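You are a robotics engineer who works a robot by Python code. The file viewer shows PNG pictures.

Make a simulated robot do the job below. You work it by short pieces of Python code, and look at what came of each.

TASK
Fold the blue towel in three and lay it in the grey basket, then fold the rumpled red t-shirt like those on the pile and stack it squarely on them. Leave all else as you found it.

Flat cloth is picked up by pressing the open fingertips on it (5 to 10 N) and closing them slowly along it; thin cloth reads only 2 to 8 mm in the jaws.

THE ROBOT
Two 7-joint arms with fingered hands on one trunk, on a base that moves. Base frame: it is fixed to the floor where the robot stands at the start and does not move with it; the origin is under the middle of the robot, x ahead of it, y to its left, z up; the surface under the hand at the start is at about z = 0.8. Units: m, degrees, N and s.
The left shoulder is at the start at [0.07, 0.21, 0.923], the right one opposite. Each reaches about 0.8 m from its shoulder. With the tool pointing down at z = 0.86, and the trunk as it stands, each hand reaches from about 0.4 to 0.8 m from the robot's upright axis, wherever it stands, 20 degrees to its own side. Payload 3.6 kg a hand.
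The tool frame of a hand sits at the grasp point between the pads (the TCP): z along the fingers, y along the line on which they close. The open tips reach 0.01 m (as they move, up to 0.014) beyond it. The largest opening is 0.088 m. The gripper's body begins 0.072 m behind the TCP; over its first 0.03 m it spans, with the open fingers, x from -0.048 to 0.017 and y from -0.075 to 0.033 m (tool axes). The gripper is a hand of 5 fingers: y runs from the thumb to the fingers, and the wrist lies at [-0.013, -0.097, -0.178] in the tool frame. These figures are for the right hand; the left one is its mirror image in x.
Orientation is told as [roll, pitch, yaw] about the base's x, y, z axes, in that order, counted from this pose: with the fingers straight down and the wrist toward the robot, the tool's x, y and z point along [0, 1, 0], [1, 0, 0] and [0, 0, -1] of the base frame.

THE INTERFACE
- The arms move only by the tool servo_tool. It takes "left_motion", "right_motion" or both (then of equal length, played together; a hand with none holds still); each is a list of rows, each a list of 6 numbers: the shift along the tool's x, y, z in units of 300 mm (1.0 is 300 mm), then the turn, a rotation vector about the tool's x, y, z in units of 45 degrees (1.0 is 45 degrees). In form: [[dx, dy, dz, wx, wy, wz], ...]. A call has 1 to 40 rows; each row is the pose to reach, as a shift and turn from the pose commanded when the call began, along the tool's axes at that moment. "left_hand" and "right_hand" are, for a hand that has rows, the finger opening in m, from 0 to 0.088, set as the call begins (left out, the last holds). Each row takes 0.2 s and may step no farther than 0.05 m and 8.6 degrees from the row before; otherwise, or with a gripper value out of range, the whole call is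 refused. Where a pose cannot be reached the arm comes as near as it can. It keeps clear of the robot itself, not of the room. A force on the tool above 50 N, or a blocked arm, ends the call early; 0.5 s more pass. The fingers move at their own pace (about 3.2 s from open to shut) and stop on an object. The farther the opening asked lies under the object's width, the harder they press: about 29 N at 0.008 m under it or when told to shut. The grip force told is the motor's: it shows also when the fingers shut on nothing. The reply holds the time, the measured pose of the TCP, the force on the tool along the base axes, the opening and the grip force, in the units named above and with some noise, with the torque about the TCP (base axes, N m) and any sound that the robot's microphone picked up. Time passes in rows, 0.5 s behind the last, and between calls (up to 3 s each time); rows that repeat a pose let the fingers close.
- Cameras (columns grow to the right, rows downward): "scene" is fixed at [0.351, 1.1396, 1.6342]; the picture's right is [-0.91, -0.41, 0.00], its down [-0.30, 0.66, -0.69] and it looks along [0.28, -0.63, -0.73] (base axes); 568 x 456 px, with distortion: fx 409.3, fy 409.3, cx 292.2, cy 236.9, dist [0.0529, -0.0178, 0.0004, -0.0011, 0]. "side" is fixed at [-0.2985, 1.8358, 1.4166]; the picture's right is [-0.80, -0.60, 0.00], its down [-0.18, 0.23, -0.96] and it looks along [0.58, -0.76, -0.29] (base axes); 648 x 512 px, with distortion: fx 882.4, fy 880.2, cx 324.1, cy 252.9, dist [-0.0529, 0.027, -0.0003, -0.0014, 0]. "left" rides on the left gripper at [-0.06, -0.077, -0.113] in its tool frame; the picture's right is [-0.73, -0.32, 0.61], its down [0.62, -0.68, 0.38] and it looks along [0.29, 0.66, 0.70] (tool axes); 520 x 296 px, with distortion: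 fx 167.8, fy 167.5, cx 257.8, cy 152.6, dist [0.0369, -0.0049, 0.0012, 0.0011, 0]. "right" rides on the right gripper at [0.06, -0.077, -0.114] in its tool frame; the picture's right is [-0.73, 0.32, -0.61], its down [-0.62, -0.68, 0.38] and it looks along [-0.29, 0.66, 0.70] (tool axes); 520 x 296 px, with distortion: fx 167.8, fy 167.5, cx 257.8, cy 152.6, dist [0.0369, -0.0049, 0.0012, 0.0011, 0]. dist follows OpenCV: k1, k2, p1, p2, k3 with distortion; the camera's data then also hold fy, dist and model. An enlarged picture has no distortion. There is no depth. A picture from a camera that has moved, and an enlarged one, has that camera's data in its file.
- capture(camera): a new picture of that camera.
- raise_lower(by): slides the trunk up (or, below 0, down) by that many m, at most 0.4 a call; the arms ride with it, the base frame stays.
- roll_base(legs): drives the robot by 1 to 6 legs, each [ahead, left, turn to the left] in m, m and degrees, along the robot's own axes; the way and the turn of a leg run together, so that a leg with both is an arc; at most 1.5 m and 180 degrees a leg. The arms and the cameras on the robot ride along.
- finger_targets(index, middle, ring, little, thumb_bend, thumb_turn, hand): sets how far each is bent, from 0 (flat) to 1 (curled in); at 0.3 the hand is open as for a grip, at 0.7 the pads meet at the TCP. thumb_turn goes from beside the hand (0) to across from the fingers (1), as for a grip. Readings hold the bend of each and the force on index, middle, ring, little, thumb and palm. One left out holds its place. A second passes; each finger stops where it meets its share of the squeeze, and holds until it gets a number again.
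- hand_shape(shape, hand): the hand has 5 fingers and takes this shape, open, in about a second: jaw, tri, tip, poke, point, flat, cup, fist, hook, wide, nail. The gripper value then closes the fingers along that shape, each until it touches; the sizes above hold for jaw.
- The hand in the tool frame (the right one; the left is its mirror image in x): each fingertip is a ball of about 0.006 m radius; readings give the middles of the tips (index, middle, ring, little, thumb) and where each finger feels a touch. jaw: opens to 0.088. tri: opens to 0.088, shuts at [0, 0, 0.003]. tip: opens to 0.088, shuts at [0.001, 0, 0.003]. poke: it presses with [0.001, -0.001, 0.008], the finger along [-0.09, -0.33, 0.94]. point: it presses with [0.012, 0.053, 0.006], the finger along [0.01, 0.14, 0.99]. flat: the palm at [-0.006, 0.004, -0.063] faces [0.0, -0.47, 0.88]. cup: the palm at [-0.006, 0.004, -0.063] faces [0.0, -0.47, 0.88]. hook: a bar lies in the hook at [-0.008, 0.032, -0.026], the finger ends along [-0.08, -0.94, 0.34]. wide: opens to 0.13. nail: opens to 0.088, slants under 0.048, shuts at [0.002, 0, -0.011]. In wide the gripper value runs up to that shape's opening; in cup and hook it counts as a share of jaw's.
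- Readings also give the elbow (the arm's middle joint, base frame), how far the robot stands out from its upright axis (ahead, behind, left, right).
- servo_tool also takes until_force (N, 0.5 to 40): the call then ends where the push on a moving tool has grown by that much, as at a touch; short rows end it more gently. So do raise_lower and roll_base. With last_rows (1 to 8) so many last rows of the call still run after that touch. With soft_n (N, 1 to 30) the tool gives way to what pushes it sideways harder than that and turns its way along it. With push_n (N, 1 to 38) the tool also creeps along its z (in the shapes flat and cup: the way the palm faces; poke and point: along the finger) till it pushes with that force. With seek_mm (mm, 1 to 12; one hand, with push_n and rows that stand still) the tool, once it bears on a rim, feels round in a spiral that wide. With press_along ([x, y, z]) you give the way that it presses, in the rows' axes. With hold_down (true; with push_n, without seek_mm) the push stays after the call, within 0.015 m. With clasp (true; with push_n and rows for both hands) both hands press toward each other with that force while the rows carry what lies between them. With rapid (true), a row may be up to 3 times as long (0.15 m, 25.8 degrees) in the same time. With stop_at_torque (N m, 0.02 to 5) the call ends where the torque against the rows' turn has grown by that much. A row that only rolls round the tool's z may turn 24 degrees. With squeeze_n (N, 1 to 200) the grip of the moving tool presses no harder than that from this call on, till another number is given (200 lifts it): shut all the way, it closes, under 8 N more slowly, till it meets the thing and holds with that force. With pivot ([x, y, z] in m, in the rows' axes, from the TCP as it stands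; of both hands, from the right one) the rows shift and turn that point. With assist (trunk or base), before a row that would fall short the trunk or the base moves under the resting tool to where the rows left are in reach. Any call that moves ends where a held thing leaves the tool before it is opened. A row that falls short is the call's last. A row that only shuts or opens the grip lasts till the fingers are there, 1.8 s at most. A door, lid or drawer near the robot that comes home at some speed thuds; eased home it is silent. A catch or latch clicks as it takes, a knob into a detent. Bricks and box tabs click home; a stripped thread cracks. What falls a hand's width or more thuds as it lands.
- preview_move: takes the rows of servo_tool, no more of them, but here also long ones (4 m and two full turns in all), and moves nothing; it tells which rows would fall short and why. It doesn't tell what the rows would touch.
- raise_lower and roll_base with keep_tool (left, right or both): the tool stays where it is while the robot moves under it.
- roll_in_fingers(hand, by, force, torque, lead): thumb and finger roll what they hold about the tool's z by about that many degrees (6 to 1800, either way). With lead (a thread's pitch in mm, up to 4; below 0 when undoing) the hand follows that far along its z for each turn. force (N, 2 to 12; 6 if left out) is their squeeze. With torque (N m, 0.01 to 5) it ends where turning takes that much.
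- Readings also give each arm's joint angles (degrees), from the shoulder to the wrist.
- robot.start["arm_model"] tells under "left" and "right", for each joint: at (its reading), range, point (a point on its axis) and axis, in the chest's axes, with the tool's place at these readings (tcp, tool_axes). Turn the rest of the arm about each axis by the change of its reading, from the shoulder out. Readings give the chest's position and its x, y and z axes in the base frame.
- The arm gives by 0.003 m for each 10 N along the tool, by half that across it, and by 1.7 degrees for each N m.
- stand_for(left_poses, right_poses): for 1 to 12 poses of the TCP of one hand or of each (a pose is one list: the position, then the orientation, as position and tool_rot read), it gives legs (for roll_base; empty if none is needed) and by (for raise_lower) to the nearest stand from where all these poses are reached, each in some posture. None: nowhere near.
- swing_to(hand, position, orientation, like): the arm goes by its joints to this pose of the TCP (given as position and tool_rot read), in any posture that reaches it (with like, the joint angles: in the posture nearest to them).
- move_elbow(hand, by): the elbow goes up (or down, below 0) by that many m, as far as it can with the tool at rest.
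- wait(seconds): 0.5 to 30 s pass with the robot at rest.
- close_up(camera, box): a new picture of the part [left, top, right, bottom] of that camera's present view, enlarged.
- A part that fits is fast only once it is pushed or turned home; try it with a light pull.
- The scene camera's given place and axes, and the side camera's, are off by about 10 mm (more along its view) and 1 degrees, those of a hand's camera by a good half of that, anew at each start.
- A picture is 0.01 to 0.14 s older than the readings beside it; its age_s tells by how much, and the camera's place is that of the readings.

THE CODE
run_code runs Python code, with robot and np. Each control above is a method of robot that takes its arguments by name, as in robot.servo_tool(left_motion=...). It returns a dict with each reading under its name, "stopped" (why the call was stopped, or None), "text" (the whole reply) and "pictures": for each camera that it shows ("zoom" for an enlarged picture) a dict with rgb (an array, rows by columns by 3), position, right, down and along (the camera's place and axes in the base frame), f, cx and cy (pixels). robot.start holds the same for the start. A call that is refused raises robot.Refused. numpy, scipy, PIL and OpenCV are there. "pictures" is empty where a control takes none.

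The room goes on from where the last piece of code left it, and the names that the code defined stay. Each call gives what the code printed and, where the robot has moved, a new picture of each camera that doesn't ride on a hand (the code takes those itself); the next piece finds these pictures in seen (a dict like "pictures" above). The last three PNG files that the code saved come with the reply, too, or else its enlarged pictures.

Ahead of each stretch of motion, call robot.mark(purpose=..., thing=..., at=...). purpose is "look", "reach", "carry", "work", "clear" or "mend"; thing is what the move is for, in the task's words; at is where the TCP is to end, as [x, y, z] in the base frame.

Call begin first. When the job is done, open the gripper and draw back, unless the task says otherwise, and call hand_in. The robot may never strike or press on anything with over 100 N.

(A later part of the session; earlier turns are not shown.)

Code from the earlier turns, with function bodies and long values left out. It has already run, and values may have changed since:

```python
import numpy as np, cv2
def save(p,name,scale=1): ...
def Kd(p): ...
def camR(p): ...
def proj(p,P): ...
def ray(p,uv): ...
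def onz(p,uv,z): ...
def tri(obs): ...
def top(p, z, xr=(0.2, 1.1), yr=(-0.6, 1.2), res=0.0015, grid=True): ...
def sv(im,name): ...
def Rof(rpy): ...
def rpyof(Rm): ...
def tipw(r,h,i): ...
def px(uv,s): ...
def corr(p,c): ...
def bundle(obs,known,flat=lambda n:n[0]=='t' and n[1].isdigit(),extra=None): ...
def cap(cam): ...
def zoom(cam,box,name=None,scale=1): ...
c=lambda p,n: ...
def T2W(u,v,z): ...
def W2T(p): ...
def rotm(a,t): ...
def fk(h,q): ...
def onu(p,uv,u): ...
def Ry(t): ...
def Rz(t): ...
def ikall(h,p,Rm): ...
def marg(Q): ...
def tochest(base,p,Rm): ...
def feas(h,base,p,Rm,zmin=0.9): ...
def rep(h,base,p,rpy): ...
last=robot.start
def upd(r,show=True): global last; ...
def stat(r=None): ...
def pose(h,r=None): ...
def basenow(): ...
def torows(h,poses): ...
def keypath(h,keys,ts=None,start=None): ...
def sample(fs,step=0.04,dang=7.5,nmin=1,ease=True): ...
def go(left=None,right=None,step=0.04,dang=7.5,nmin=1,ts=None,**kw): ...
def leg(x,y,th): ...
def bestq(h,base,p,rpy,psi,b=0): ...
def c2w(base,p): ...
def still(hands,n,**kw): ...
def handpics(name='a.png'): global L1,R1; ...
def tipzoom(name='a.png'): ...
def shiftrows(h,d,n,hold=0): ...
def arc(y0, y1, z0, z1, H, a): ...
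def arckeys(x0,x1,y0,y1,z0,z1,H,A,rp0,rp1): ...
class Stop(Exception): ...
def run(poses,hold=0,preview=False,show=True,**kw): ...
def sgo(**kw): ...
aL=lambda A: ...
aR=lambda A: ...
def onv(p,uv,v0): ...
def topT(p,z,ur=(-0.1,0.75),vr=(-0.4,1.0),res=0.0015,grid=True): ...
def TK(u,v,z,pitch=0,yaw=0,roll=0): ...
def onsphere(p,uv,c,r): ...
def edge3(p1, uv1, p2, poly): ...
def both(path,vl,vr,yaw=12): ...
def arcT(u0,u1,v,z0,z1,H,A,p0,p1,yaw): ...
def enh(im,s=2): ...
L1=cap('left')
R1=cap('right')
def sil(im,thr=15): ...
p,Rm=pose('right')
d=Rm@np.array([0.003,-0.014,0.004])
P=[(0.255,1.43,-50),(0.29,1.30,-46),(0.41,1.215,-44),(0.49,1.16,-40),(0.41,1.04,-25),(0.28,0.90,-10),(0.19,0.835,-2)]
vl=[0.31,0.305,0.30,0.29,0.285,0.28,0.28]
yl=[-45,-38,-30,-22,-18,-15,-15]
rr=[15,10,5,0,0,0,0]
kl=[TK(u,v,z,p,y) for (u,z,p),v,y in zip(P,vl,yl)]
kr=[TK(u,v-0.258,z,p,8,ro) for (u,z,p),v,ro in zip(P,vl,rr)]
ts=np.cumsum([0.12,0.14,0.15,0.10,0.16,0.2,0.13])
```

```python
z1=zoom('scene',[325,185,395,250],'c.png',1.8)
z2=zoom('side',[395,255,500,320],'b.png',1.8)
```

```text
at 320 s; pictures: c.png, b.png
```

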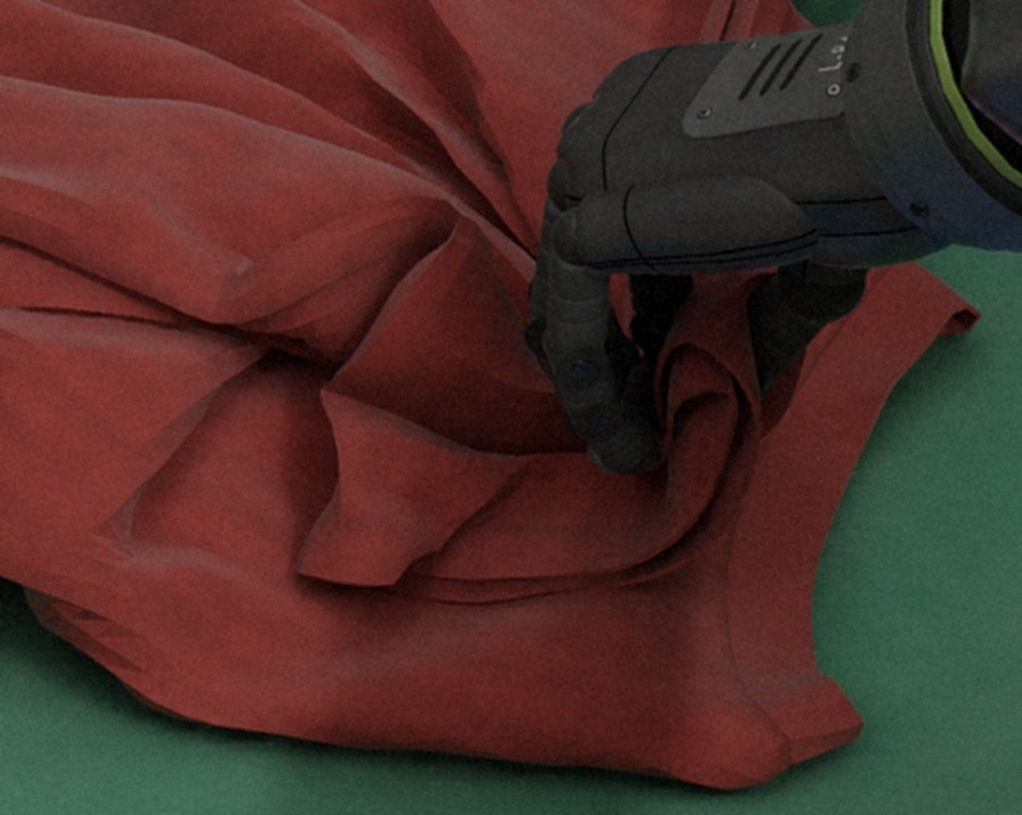

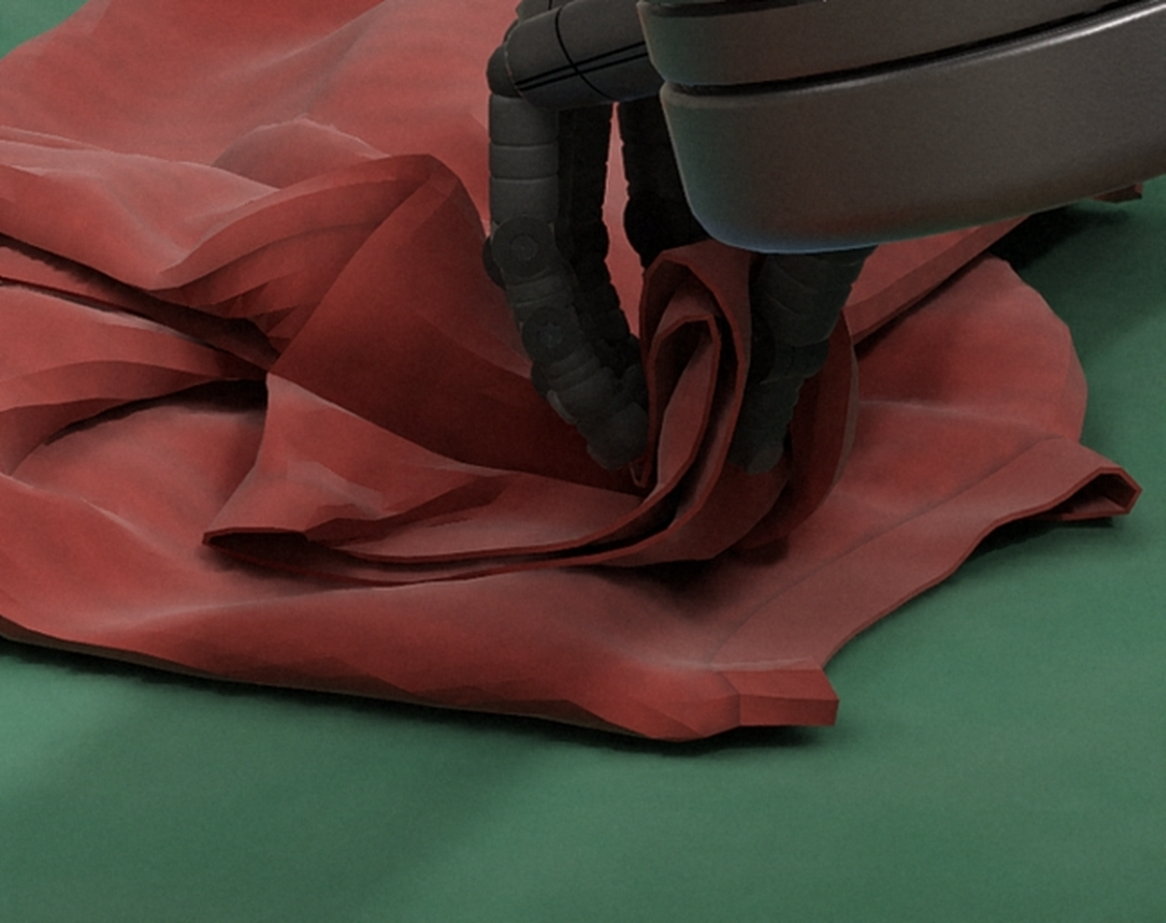

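```python
for a,b in [((203,541),(298,570)),((270,375),(322,390)),((836,700),(862,725)),((690,738),(740,788)),((130,655),(170,712))]:
    o=tri([(z2,px(a,1.8)),(z1,px(b,1.8))]); print(W2T(o[0]),o[1])
kl=[TK(0.19,0.30,0.89,-5,-13),TK(0.18,0.38,0.885,-4,-5),TK(0.17,0.415,0.83,-2,0)]
kr=[TK(0.19,0.045,0.88,-5,8),TK(0.18,0.125,0.875,-4,8),TK(0.175,0.16,0.845,-2,8)]
robot.mark(purpose='work',thing='hem of the red t-shirt',at=[float(x) for x in kl[-1][0]])
r=sgo(left=kl,right=kr,ts=[1,2.2,3.2],step=0.028)
z1=zoom('scene',[310,190,410,290],'c.png',1.8)
z2=zoom('side',[370,240,500,340],'b.png',1.8)
```

```text
[0.2616 0.3369 0.813 ] [array([ 0.4, -0.1]), array([-0.8,  0.4])]
[0.2651 0.301  0.8341] [array([-0.2,  0.1]), array([-0.4,  0.1])]
[0.1356 0.3447 0.8082] [array([-0.2,  0.1]), array([-0.4,  0.2])]
[0.1569 0.3634 0.8024] [array([-4.5,  1.9]), array([ 3.1, -1.6])]
[0.2751 0.36   0.7923] [array([-27.4,   8.8]), array([21.3, -9.3])]
9 rows: every row is in reach
t=322.9 stopped: None base [0.0392, 0.1773, 6.1] chest z 1.1156
  l [0.455  0.4332 0.8295] [-0.1, -1.9, 6.6] F [0.0, -1.9, 0.7] op 0.0 g 29.1 [0.0, 0.1, 0.1, 0.0, 0.0, 0.1] q [76, 66, -99, 134, 30, -68, 82] el [0.199, 0.675, 1.074]
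  r [0.4892 0.1798 0.8447] [0.1, -2.0, 14.6] F [0.0, 0.8, -0.3] op 0.0 g 28.5 [0.0, 0.0, 0.1, 0.0, 0.0, 0.0] q [96, 31, -116, 126, 38, -73, 102] el [0.422, -0.129, 1.13]
  >> left joints allow a turn about the tool's z of: [230.0, -90.0] | right joints allow a turn about the tool's z of: [110.0, -60.0]
at 323 s; pictures: scene, side, c.png, b.png
```

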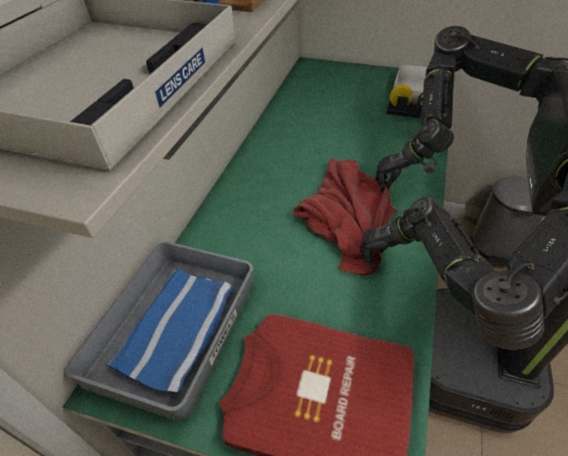

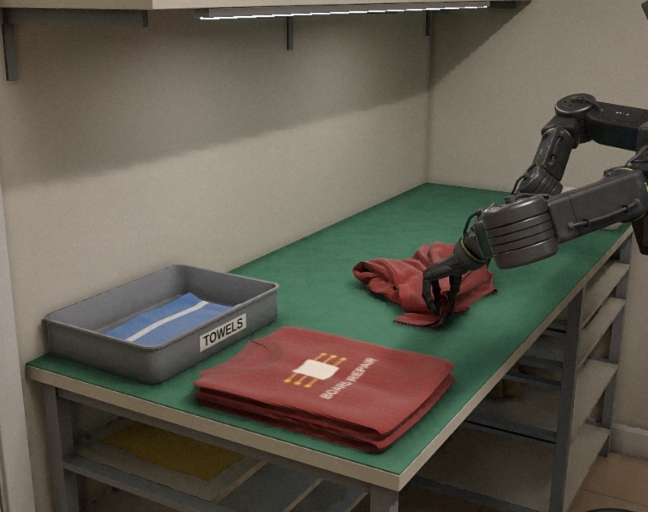

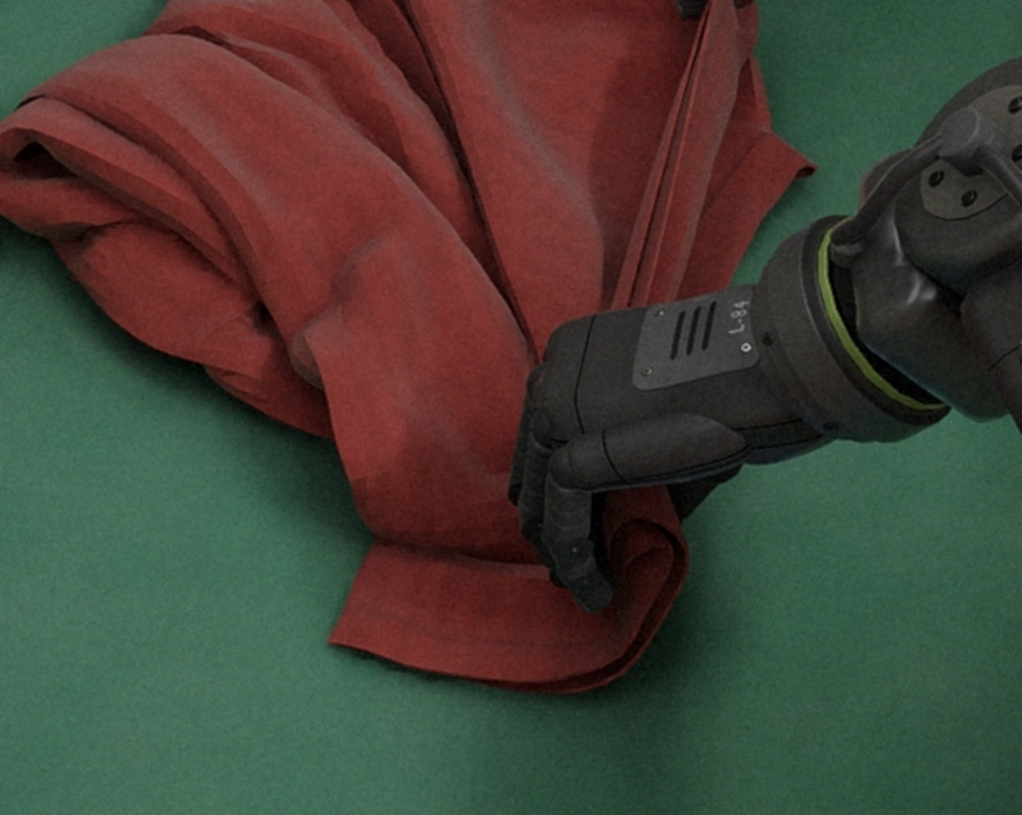

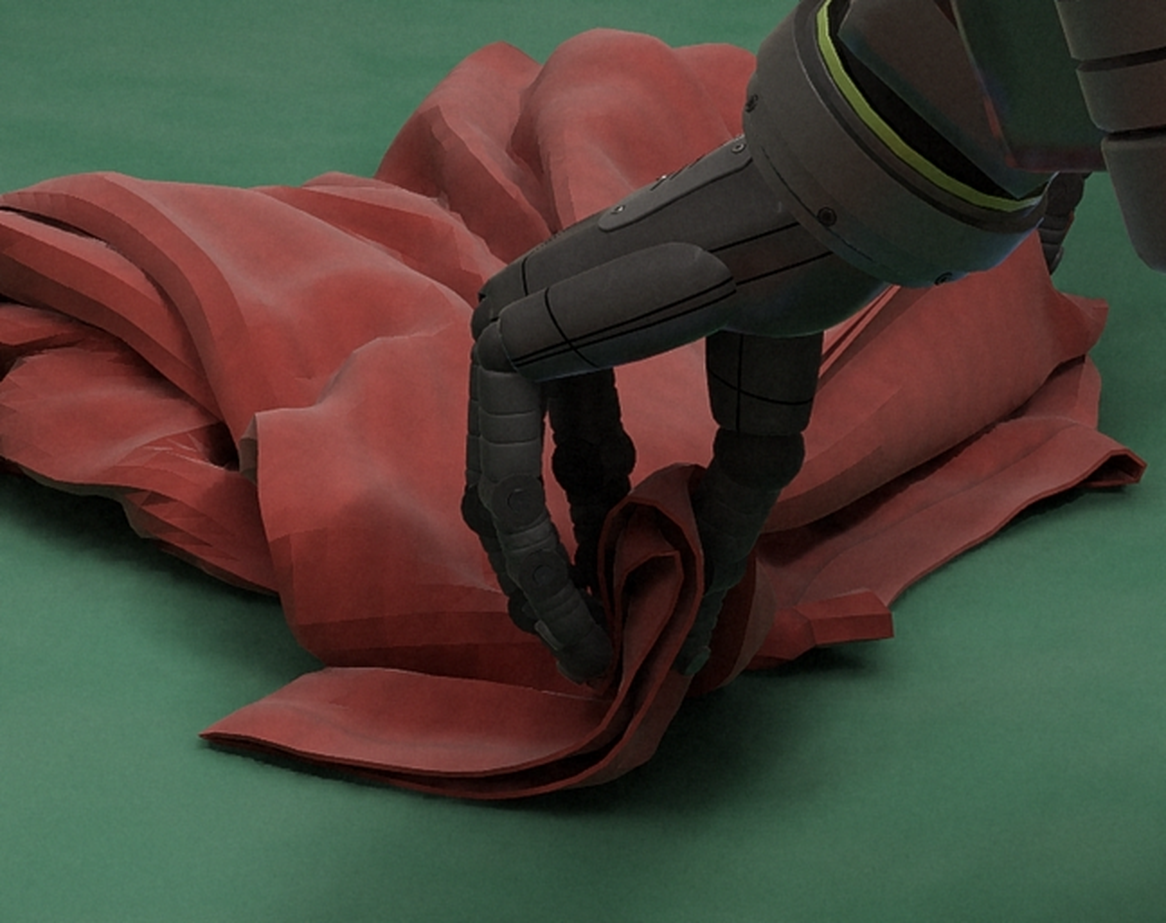

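```python
robot.mark(purpose='reach',thing='hem corner of the red t-shirt',at=[float(x) for x in T2W(0.225,0.465,0.816)])
r=run({'left':shiftrows('left',[0,0,0.003],6,0)},left_hand=0.046,show=False)
kl=[TK(0.172,0.417,0.875,-2,-3),TK(0.20,0.44,0.89,-3,-40),TK(0.225,0.46,0.87,-3.5,-78)]
r=sgo(left=kl,step=0.025,dang=8)
z1=zoom('scene',[310,200,410,300],'c.png',1.8)
z2=zoom('side',[360,250,490,350],'b.png',1.8)
zl=zoom('left',[190,100,400,290],'a.png',2.2)
```

```text
13 rows: every row is in reach
t=328.9 stopped: None base [0.0392, 0.1773, 6.0] chest z 1.1131
  l [0.5037 0.4834 0.8701] [0.3, -3.8, -71.2] F [-0.6, -0.6, 0.7] op 0.0465 g 0.1 [0.0, 0.0, 0.1, 0.1, 0.0, 0.0] q [83, 67, -93, 96, 122, -56, -62] el [0.202, 0.676, 1.093]
  r [0.4891 0.1802 0.8446] [0.1, -2.1, 14.6] F [-0.2, -0.1, -0.4] op 0.0 g 28.9 [0.1, 0.0, 0.1, 0.0, 0.1, 0.1] q [96, 31, -115, 126, 39, -73, 102] el [0.422, -0.129, 1.129]
  >> left joints allow a turn about the tool's z of: [60.0, -190.0]
at 329 s; pictures: scene, side, c.png, b.png, a.png
```

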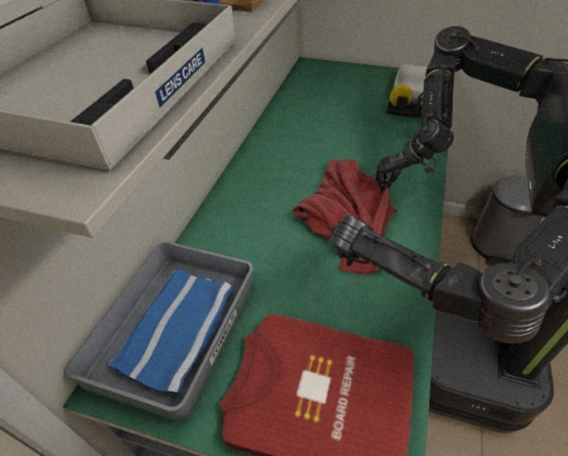

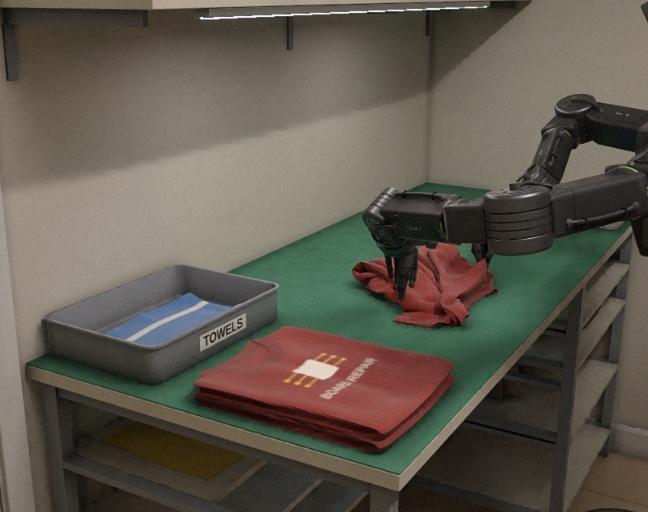

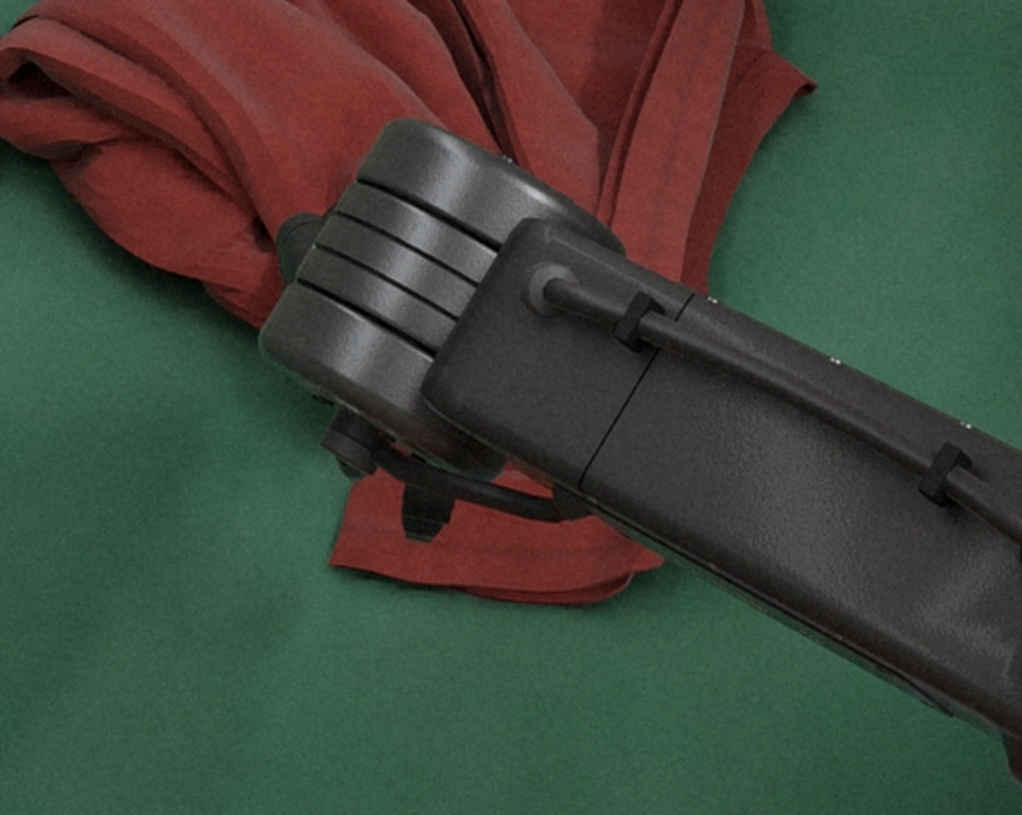

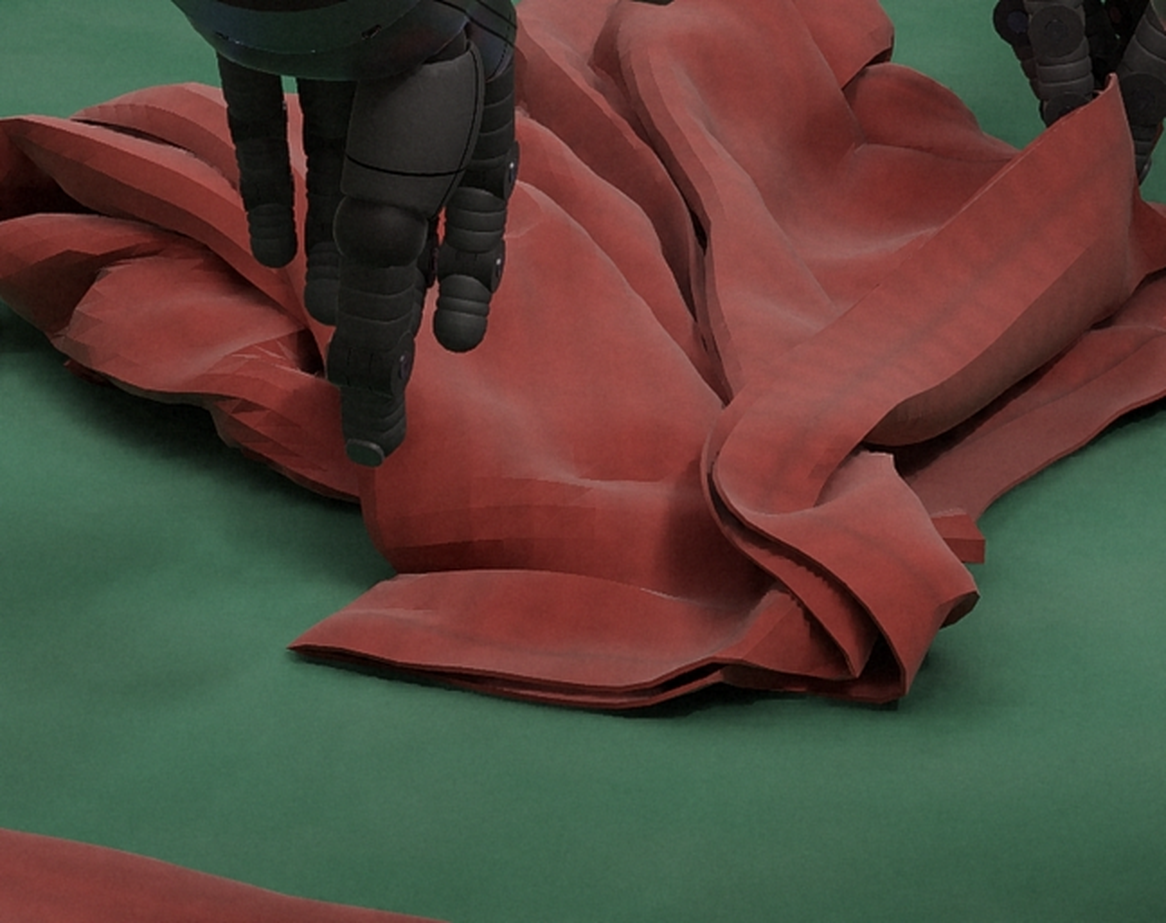

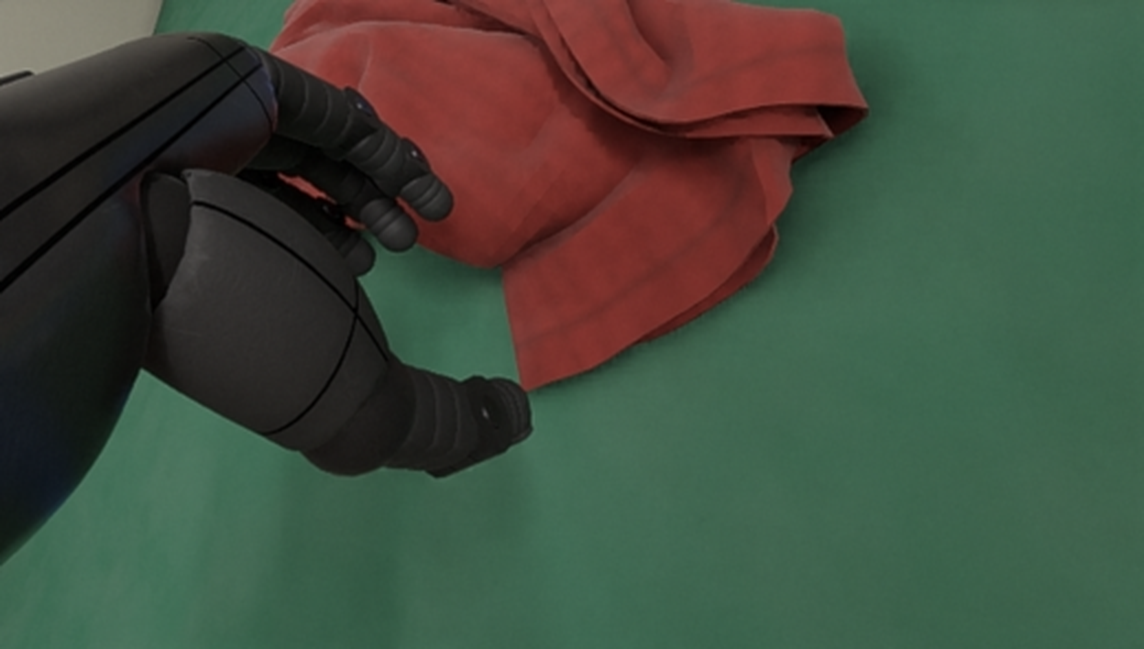

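```python
o=tri([(z2,px((290,649),1.8)),(z1,px((330,564),1.8)),(zl,px((522,390),2.2))]); print(W2T(o[0]),o[1])
for uv in [(522,390),(590,370),(645,340),(720,285),(503,268),(570,228)]:
    print(uv,W2T(onz(zl,px(uv,2.2),0.807)))
```

```text
[0.2483 0.464  0.8012] [array([-1.1, -0.7]), array([-1.4, -2.3]), array([2.5, 0.8])]
(522, 390) [[0.2469 0.465  0.807 ]]
(590, 370) [[0.2221 0.4668 0.807 ]]
(645, 340) [[0.2028 0.4643 0.807 ]]
(720, 285) [[0.1772 0.4575 0.807 ]]
(503, 268) [[0.2445 0.42   0.807 ]]
(570, 228) [[0.2148 0.4178 0.807 ]]
at 329 s; pictures: none, as the robot has not moved
```

```python
def pinch(hs,push=6,d=None,n=8):
    r=run({h:shiftrows(h,[0,0,-0.003],2,2) for h in hs},push_n=push,show=False)
    r=run({h:shiftrows(h,(d or {}).get(h,[0,0,0]),n,1) for h in hs},push_n=push,**{h+'_hand':0.0 for h in hs})
    return r
r=sgo(left=[TK(0.224,0.456,0.835,-3.5,-85),TK(0.224,0.456,0.816,-3.5,-86)],step=0.018,show=False)
pinch(['left'])
z2=zoom('side',[360,250,490,350],'b.png',1.6)
zl=zoom('left',[190,100,400,290],'a.png',2.2)
```

```text
5 rows: every row is in reach
t=335.5 stopped: None base [0.0392, 0.1773, 6.0] chest z 1.1131
  l [0.5039 0.4789 0.8102] [0.0, -3.5, -79.2] F [0.5, 0.7, 5.8] op 0.0 g 29.2 [0.0, 0.1, 0.0, 0.0, 0.0, 0.1] q [75, 61, -92, 88, 123, -57, -75] el [0.224, 0.663, 1.066]
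  r [0.4891 0.1799 0.8446] [0.1, -2.1, 14.6] F [0.1, -0.2, 0.0] op 0.0 g 29.3 [0.0, 0.1, 0.1, 0.0, 0.0, 0.1] q [96, 31, -115, 126, 39, -73, 102] el [0.422, -0.129, 1.129]
  >> left_mean force: [-0.4, 0.49, 5.37] | right_mean force: [-0.08, 0.13, -0.2] | left joints allow a turn about the tool's z of: [60.0, -40.0]
at 336 s; pictures: scene, side, b.png, a.png
```

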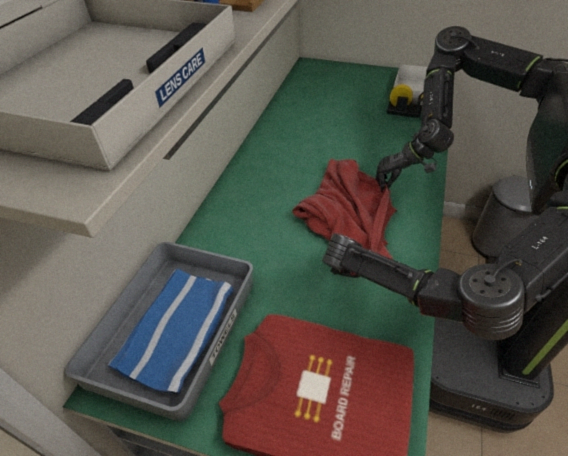

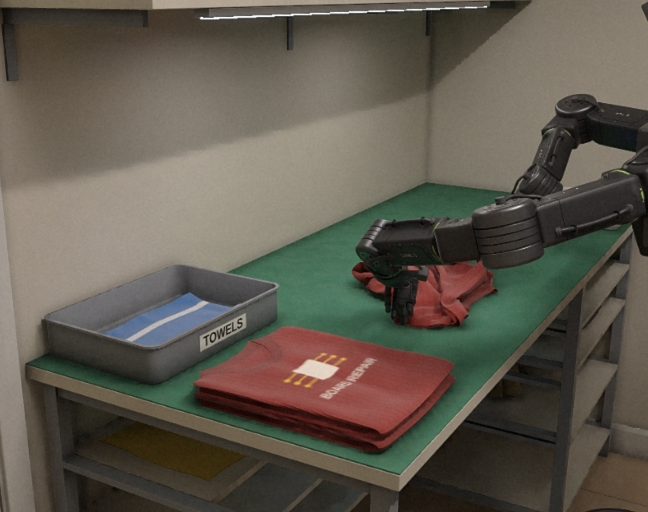

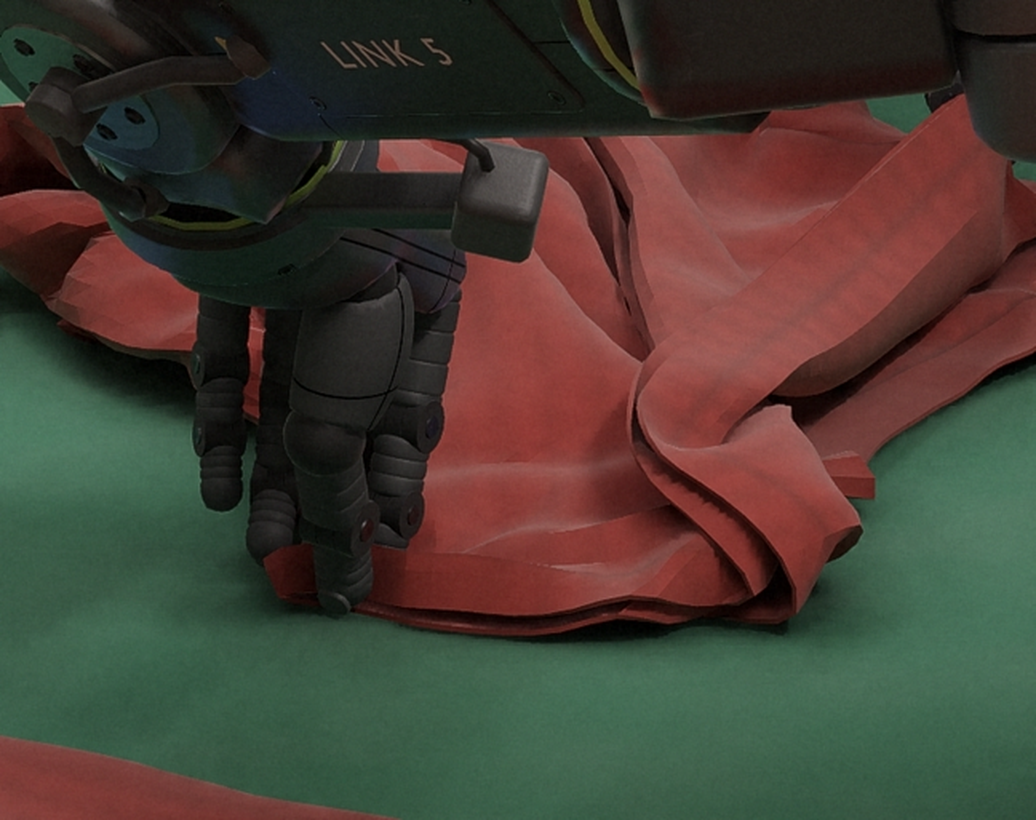

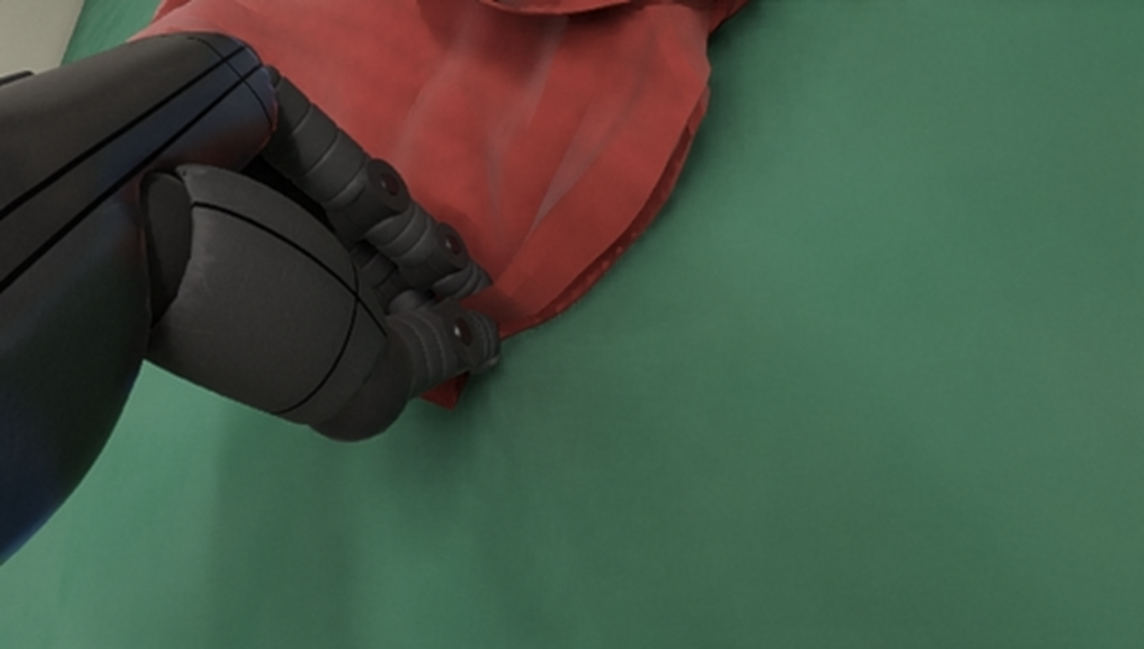

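```python
kl=[TK(0.222,0.452,0.88,-4,-78),TK(0.21,0.43,1.12,-22,-38),TK(0.14,0.41,1.50,-48,-10)]
kr=[TK(0.18,0.135,0.895,-4,8),TK(0.20,0.03,1.12,-22,8),TK(0.14,-0.01,1.50,-48,10)]
robot.mark(purpose='work',thing='red t-shirt',at=[float(x) for x in kl[-1][0]])
r=sgo(left=kl,right=kr,ts=[0.1,0.37,0.76],step=0.04)
z2=zoom('side',[380,0,640,340],'b.png',1.8)
z1=zoom('scene',[320,0,480,300],'c.png',1.8)
handpics('a.png')
```

```text
19 rows: every row is in reach
t=340.0 stopped: None base [0.0392, 0.1773, 6.0] chest z 1.1141
  l [0.4264 0.4203 1.4978] [0.4, -47.6, -3.7] F [-1.0, 0.2, 1.1] op 0.0 g 29.4 [0.0, 0.1, 0.0, 0.1, 0.0, 0.1] q [154, 49, -79, 92, 83, -79, 40] el [0.157, 0.612, 1.318]
  r [0.4762 0.0089 1.5008] [-0.2, -47.7, 16.7] F [0.1, 0.1, -0.9] op 0.0 g 29.2 [0.0, 0.0, 0.0, 0.1, 0.0, 0.0] q [156, 50, -83, 90, 86, -76, 38] el [0.241, -0.231, 1.317]
  >> left joints allow a turn about the tool's z of: [70.0, -20.0] | right joints allow a turn about the tool's z of: [20.0, -70.0]
at 342 s; pictures: scene, side, b.png, c.png, a.png
```

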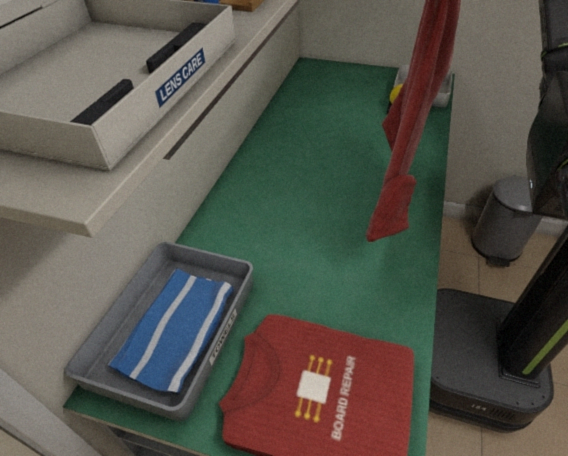

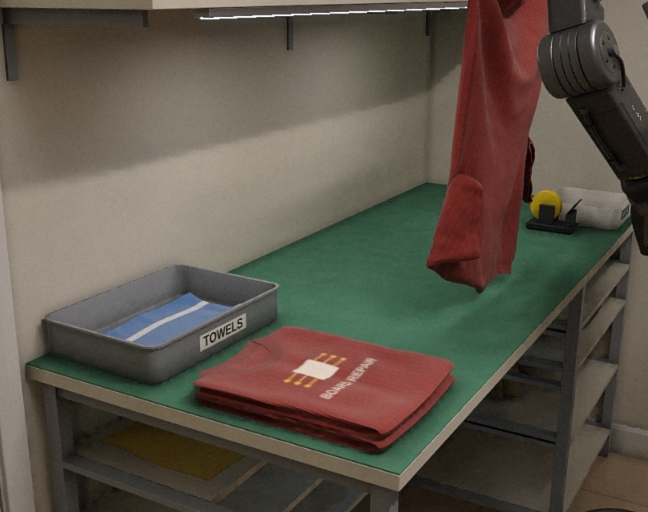

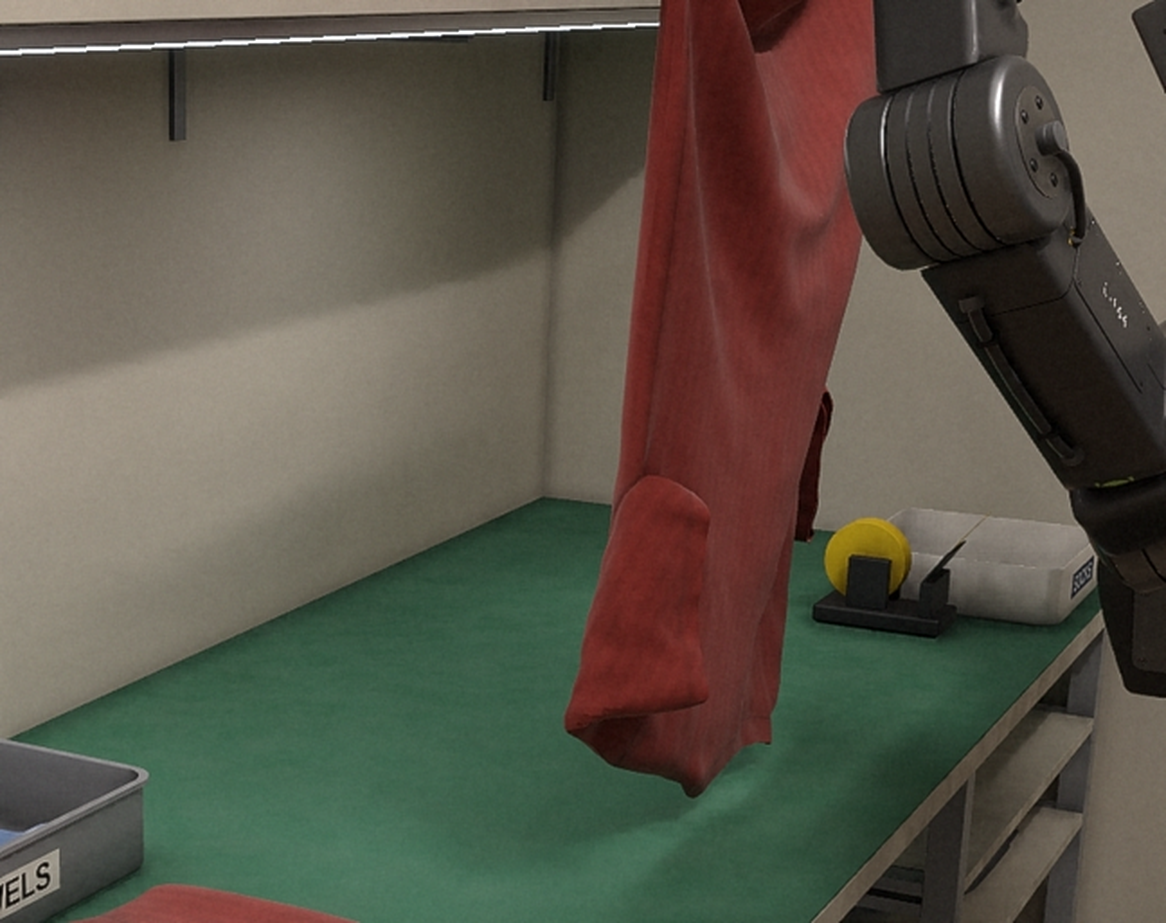

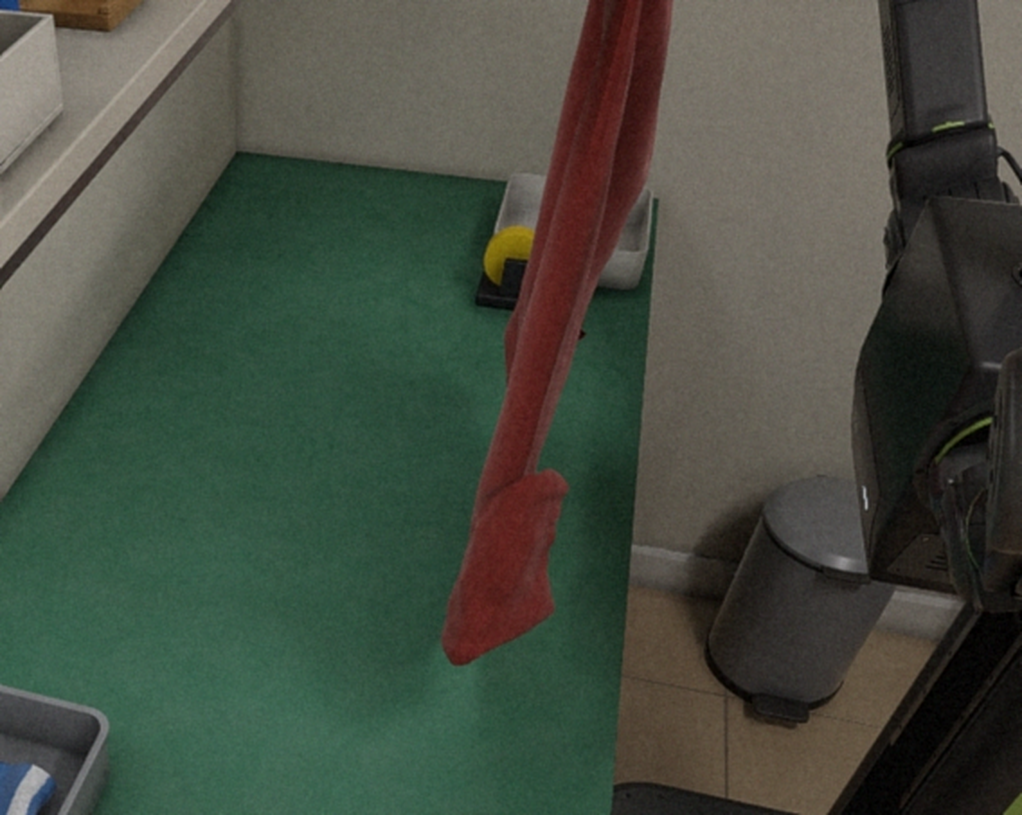

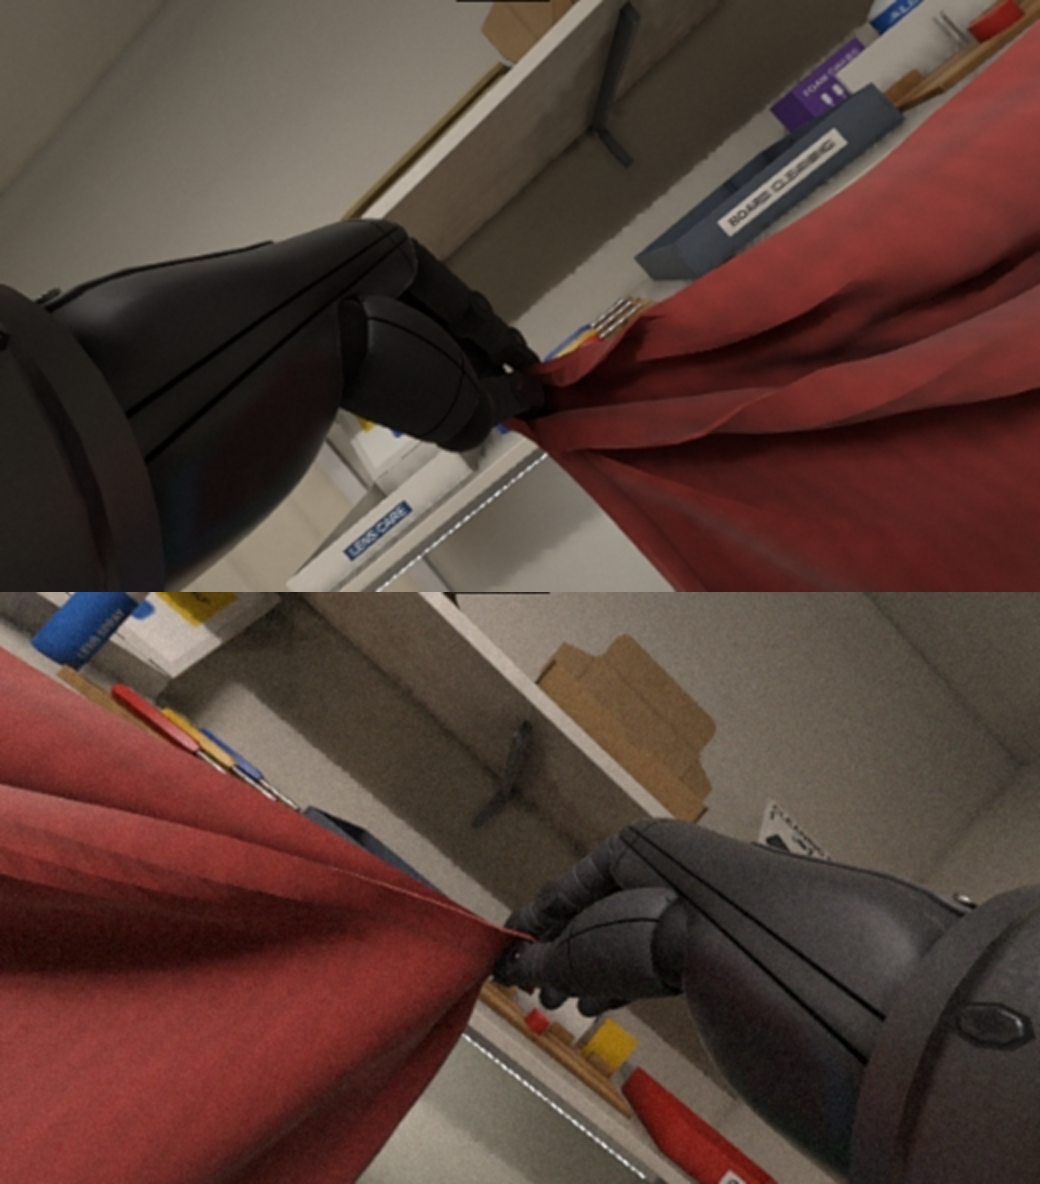

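```python
for uv in [(640,315),(800,205),(900,140),(1039,20)]:
    print('L',onu(L1,px(uv,2),0.15))
for uv in [(440,897-592),(300,812-592),(150,735-592),(0,650-592)]:
    print('R',onu(R1,px(uv,2),0.15))
for k,(a,b) in {'shL':((567,722),(447,652)),'slvL up':((708,697),(553,608)),'slvL lo':((710,515),(567,488)),'pit':((620,500),(478,520))}.items():
    o=tri([(z2,px(a,1.8)),(z1,px(b,1.8))]); print(k,W2T(o[0]),o[1])
for uv in [(695,797),(771,742)]: print(onu(z2,px(uv,1.8),0.13))
zl=zoom('left',[220,130,340,240],'a.png',2)
```

```text
L [[0.15   0.3528 1.4804]]
L [[0.15   0.2789 1.4754]]
L [[0.15   0.2398 1.4718]]
L [[0.15   0.1854 1.4754]]
R [[0.15   0.0354 1.5035]]
R [[0.15   0.1013 1.494 ]]
R [[0.15   0.1584 1.4812]]
R [[0.15   0.2098 1.4724]]
shL [0.1678 0.4566 0.9239] [array([ 1. , -0.4]), array([-0.9,  0.4])]
slvL up [0.0888 0.3955 0.9387] [array([ 1.7, -0.9]), array([-1.5,  0.8])]
slvL lo [0.1008 0.3857 1.062 ] [array([-0.1,  0. ]), array([-0.1,  0. ])]
pit [0.1541 0.444  1.072 ] [array([-8.6,  4.4]), array([ 7.5, -4. ])]
[[0.13   0.2958 0.8266]]
[[0.13   0.1173 0.8191]]
at 345 s; pictures: a.png
```

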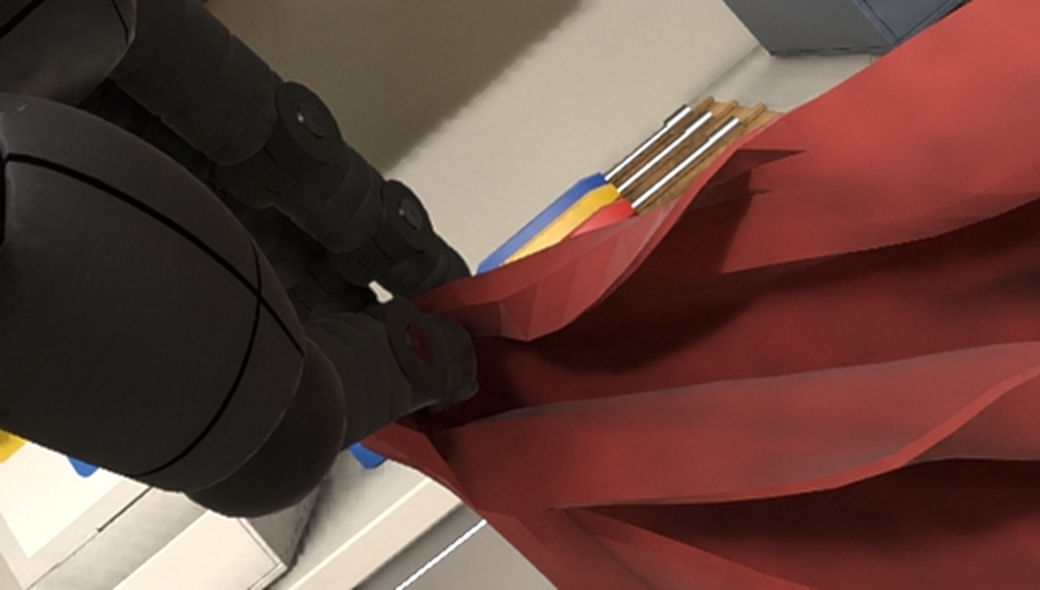

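```python
vc=0.235; hw=0.217
robot.mark(purpose='work',thing='red t-shirt',at=[float(x) for x in T2W(-0.05,vc,1.25)])
w=T2W(-0.43,vc,0)
r=upd(robot.roll_base(legs=[leg(w[0],w[1],6.7)]),False)
b=last['robot x, y, heading']; print(W2T(np.array([b[0],b[1],0])),b[2])
print(W2T(pose('left')[0]),W2T(pose('right')[0]))
K=both([(-0.055,1.44,-46),(-0.04,1.27,-38),(0.05,1.12,-28),(0.20,1.0,-20)],vc+hw,vc-hw,10)
go(preview=True,**K)
z2=zoom('side',[440,0,648,340],'b.png',1.6)
```

```text
[-0.4295  0.228   0.    ] 7.1
[-0.0207  0.4362  1.4975] [-0.0138  0.0217  1.5002]
17 rows: every row is in reach
at 348 s; pictures: scene, side, b.png
```

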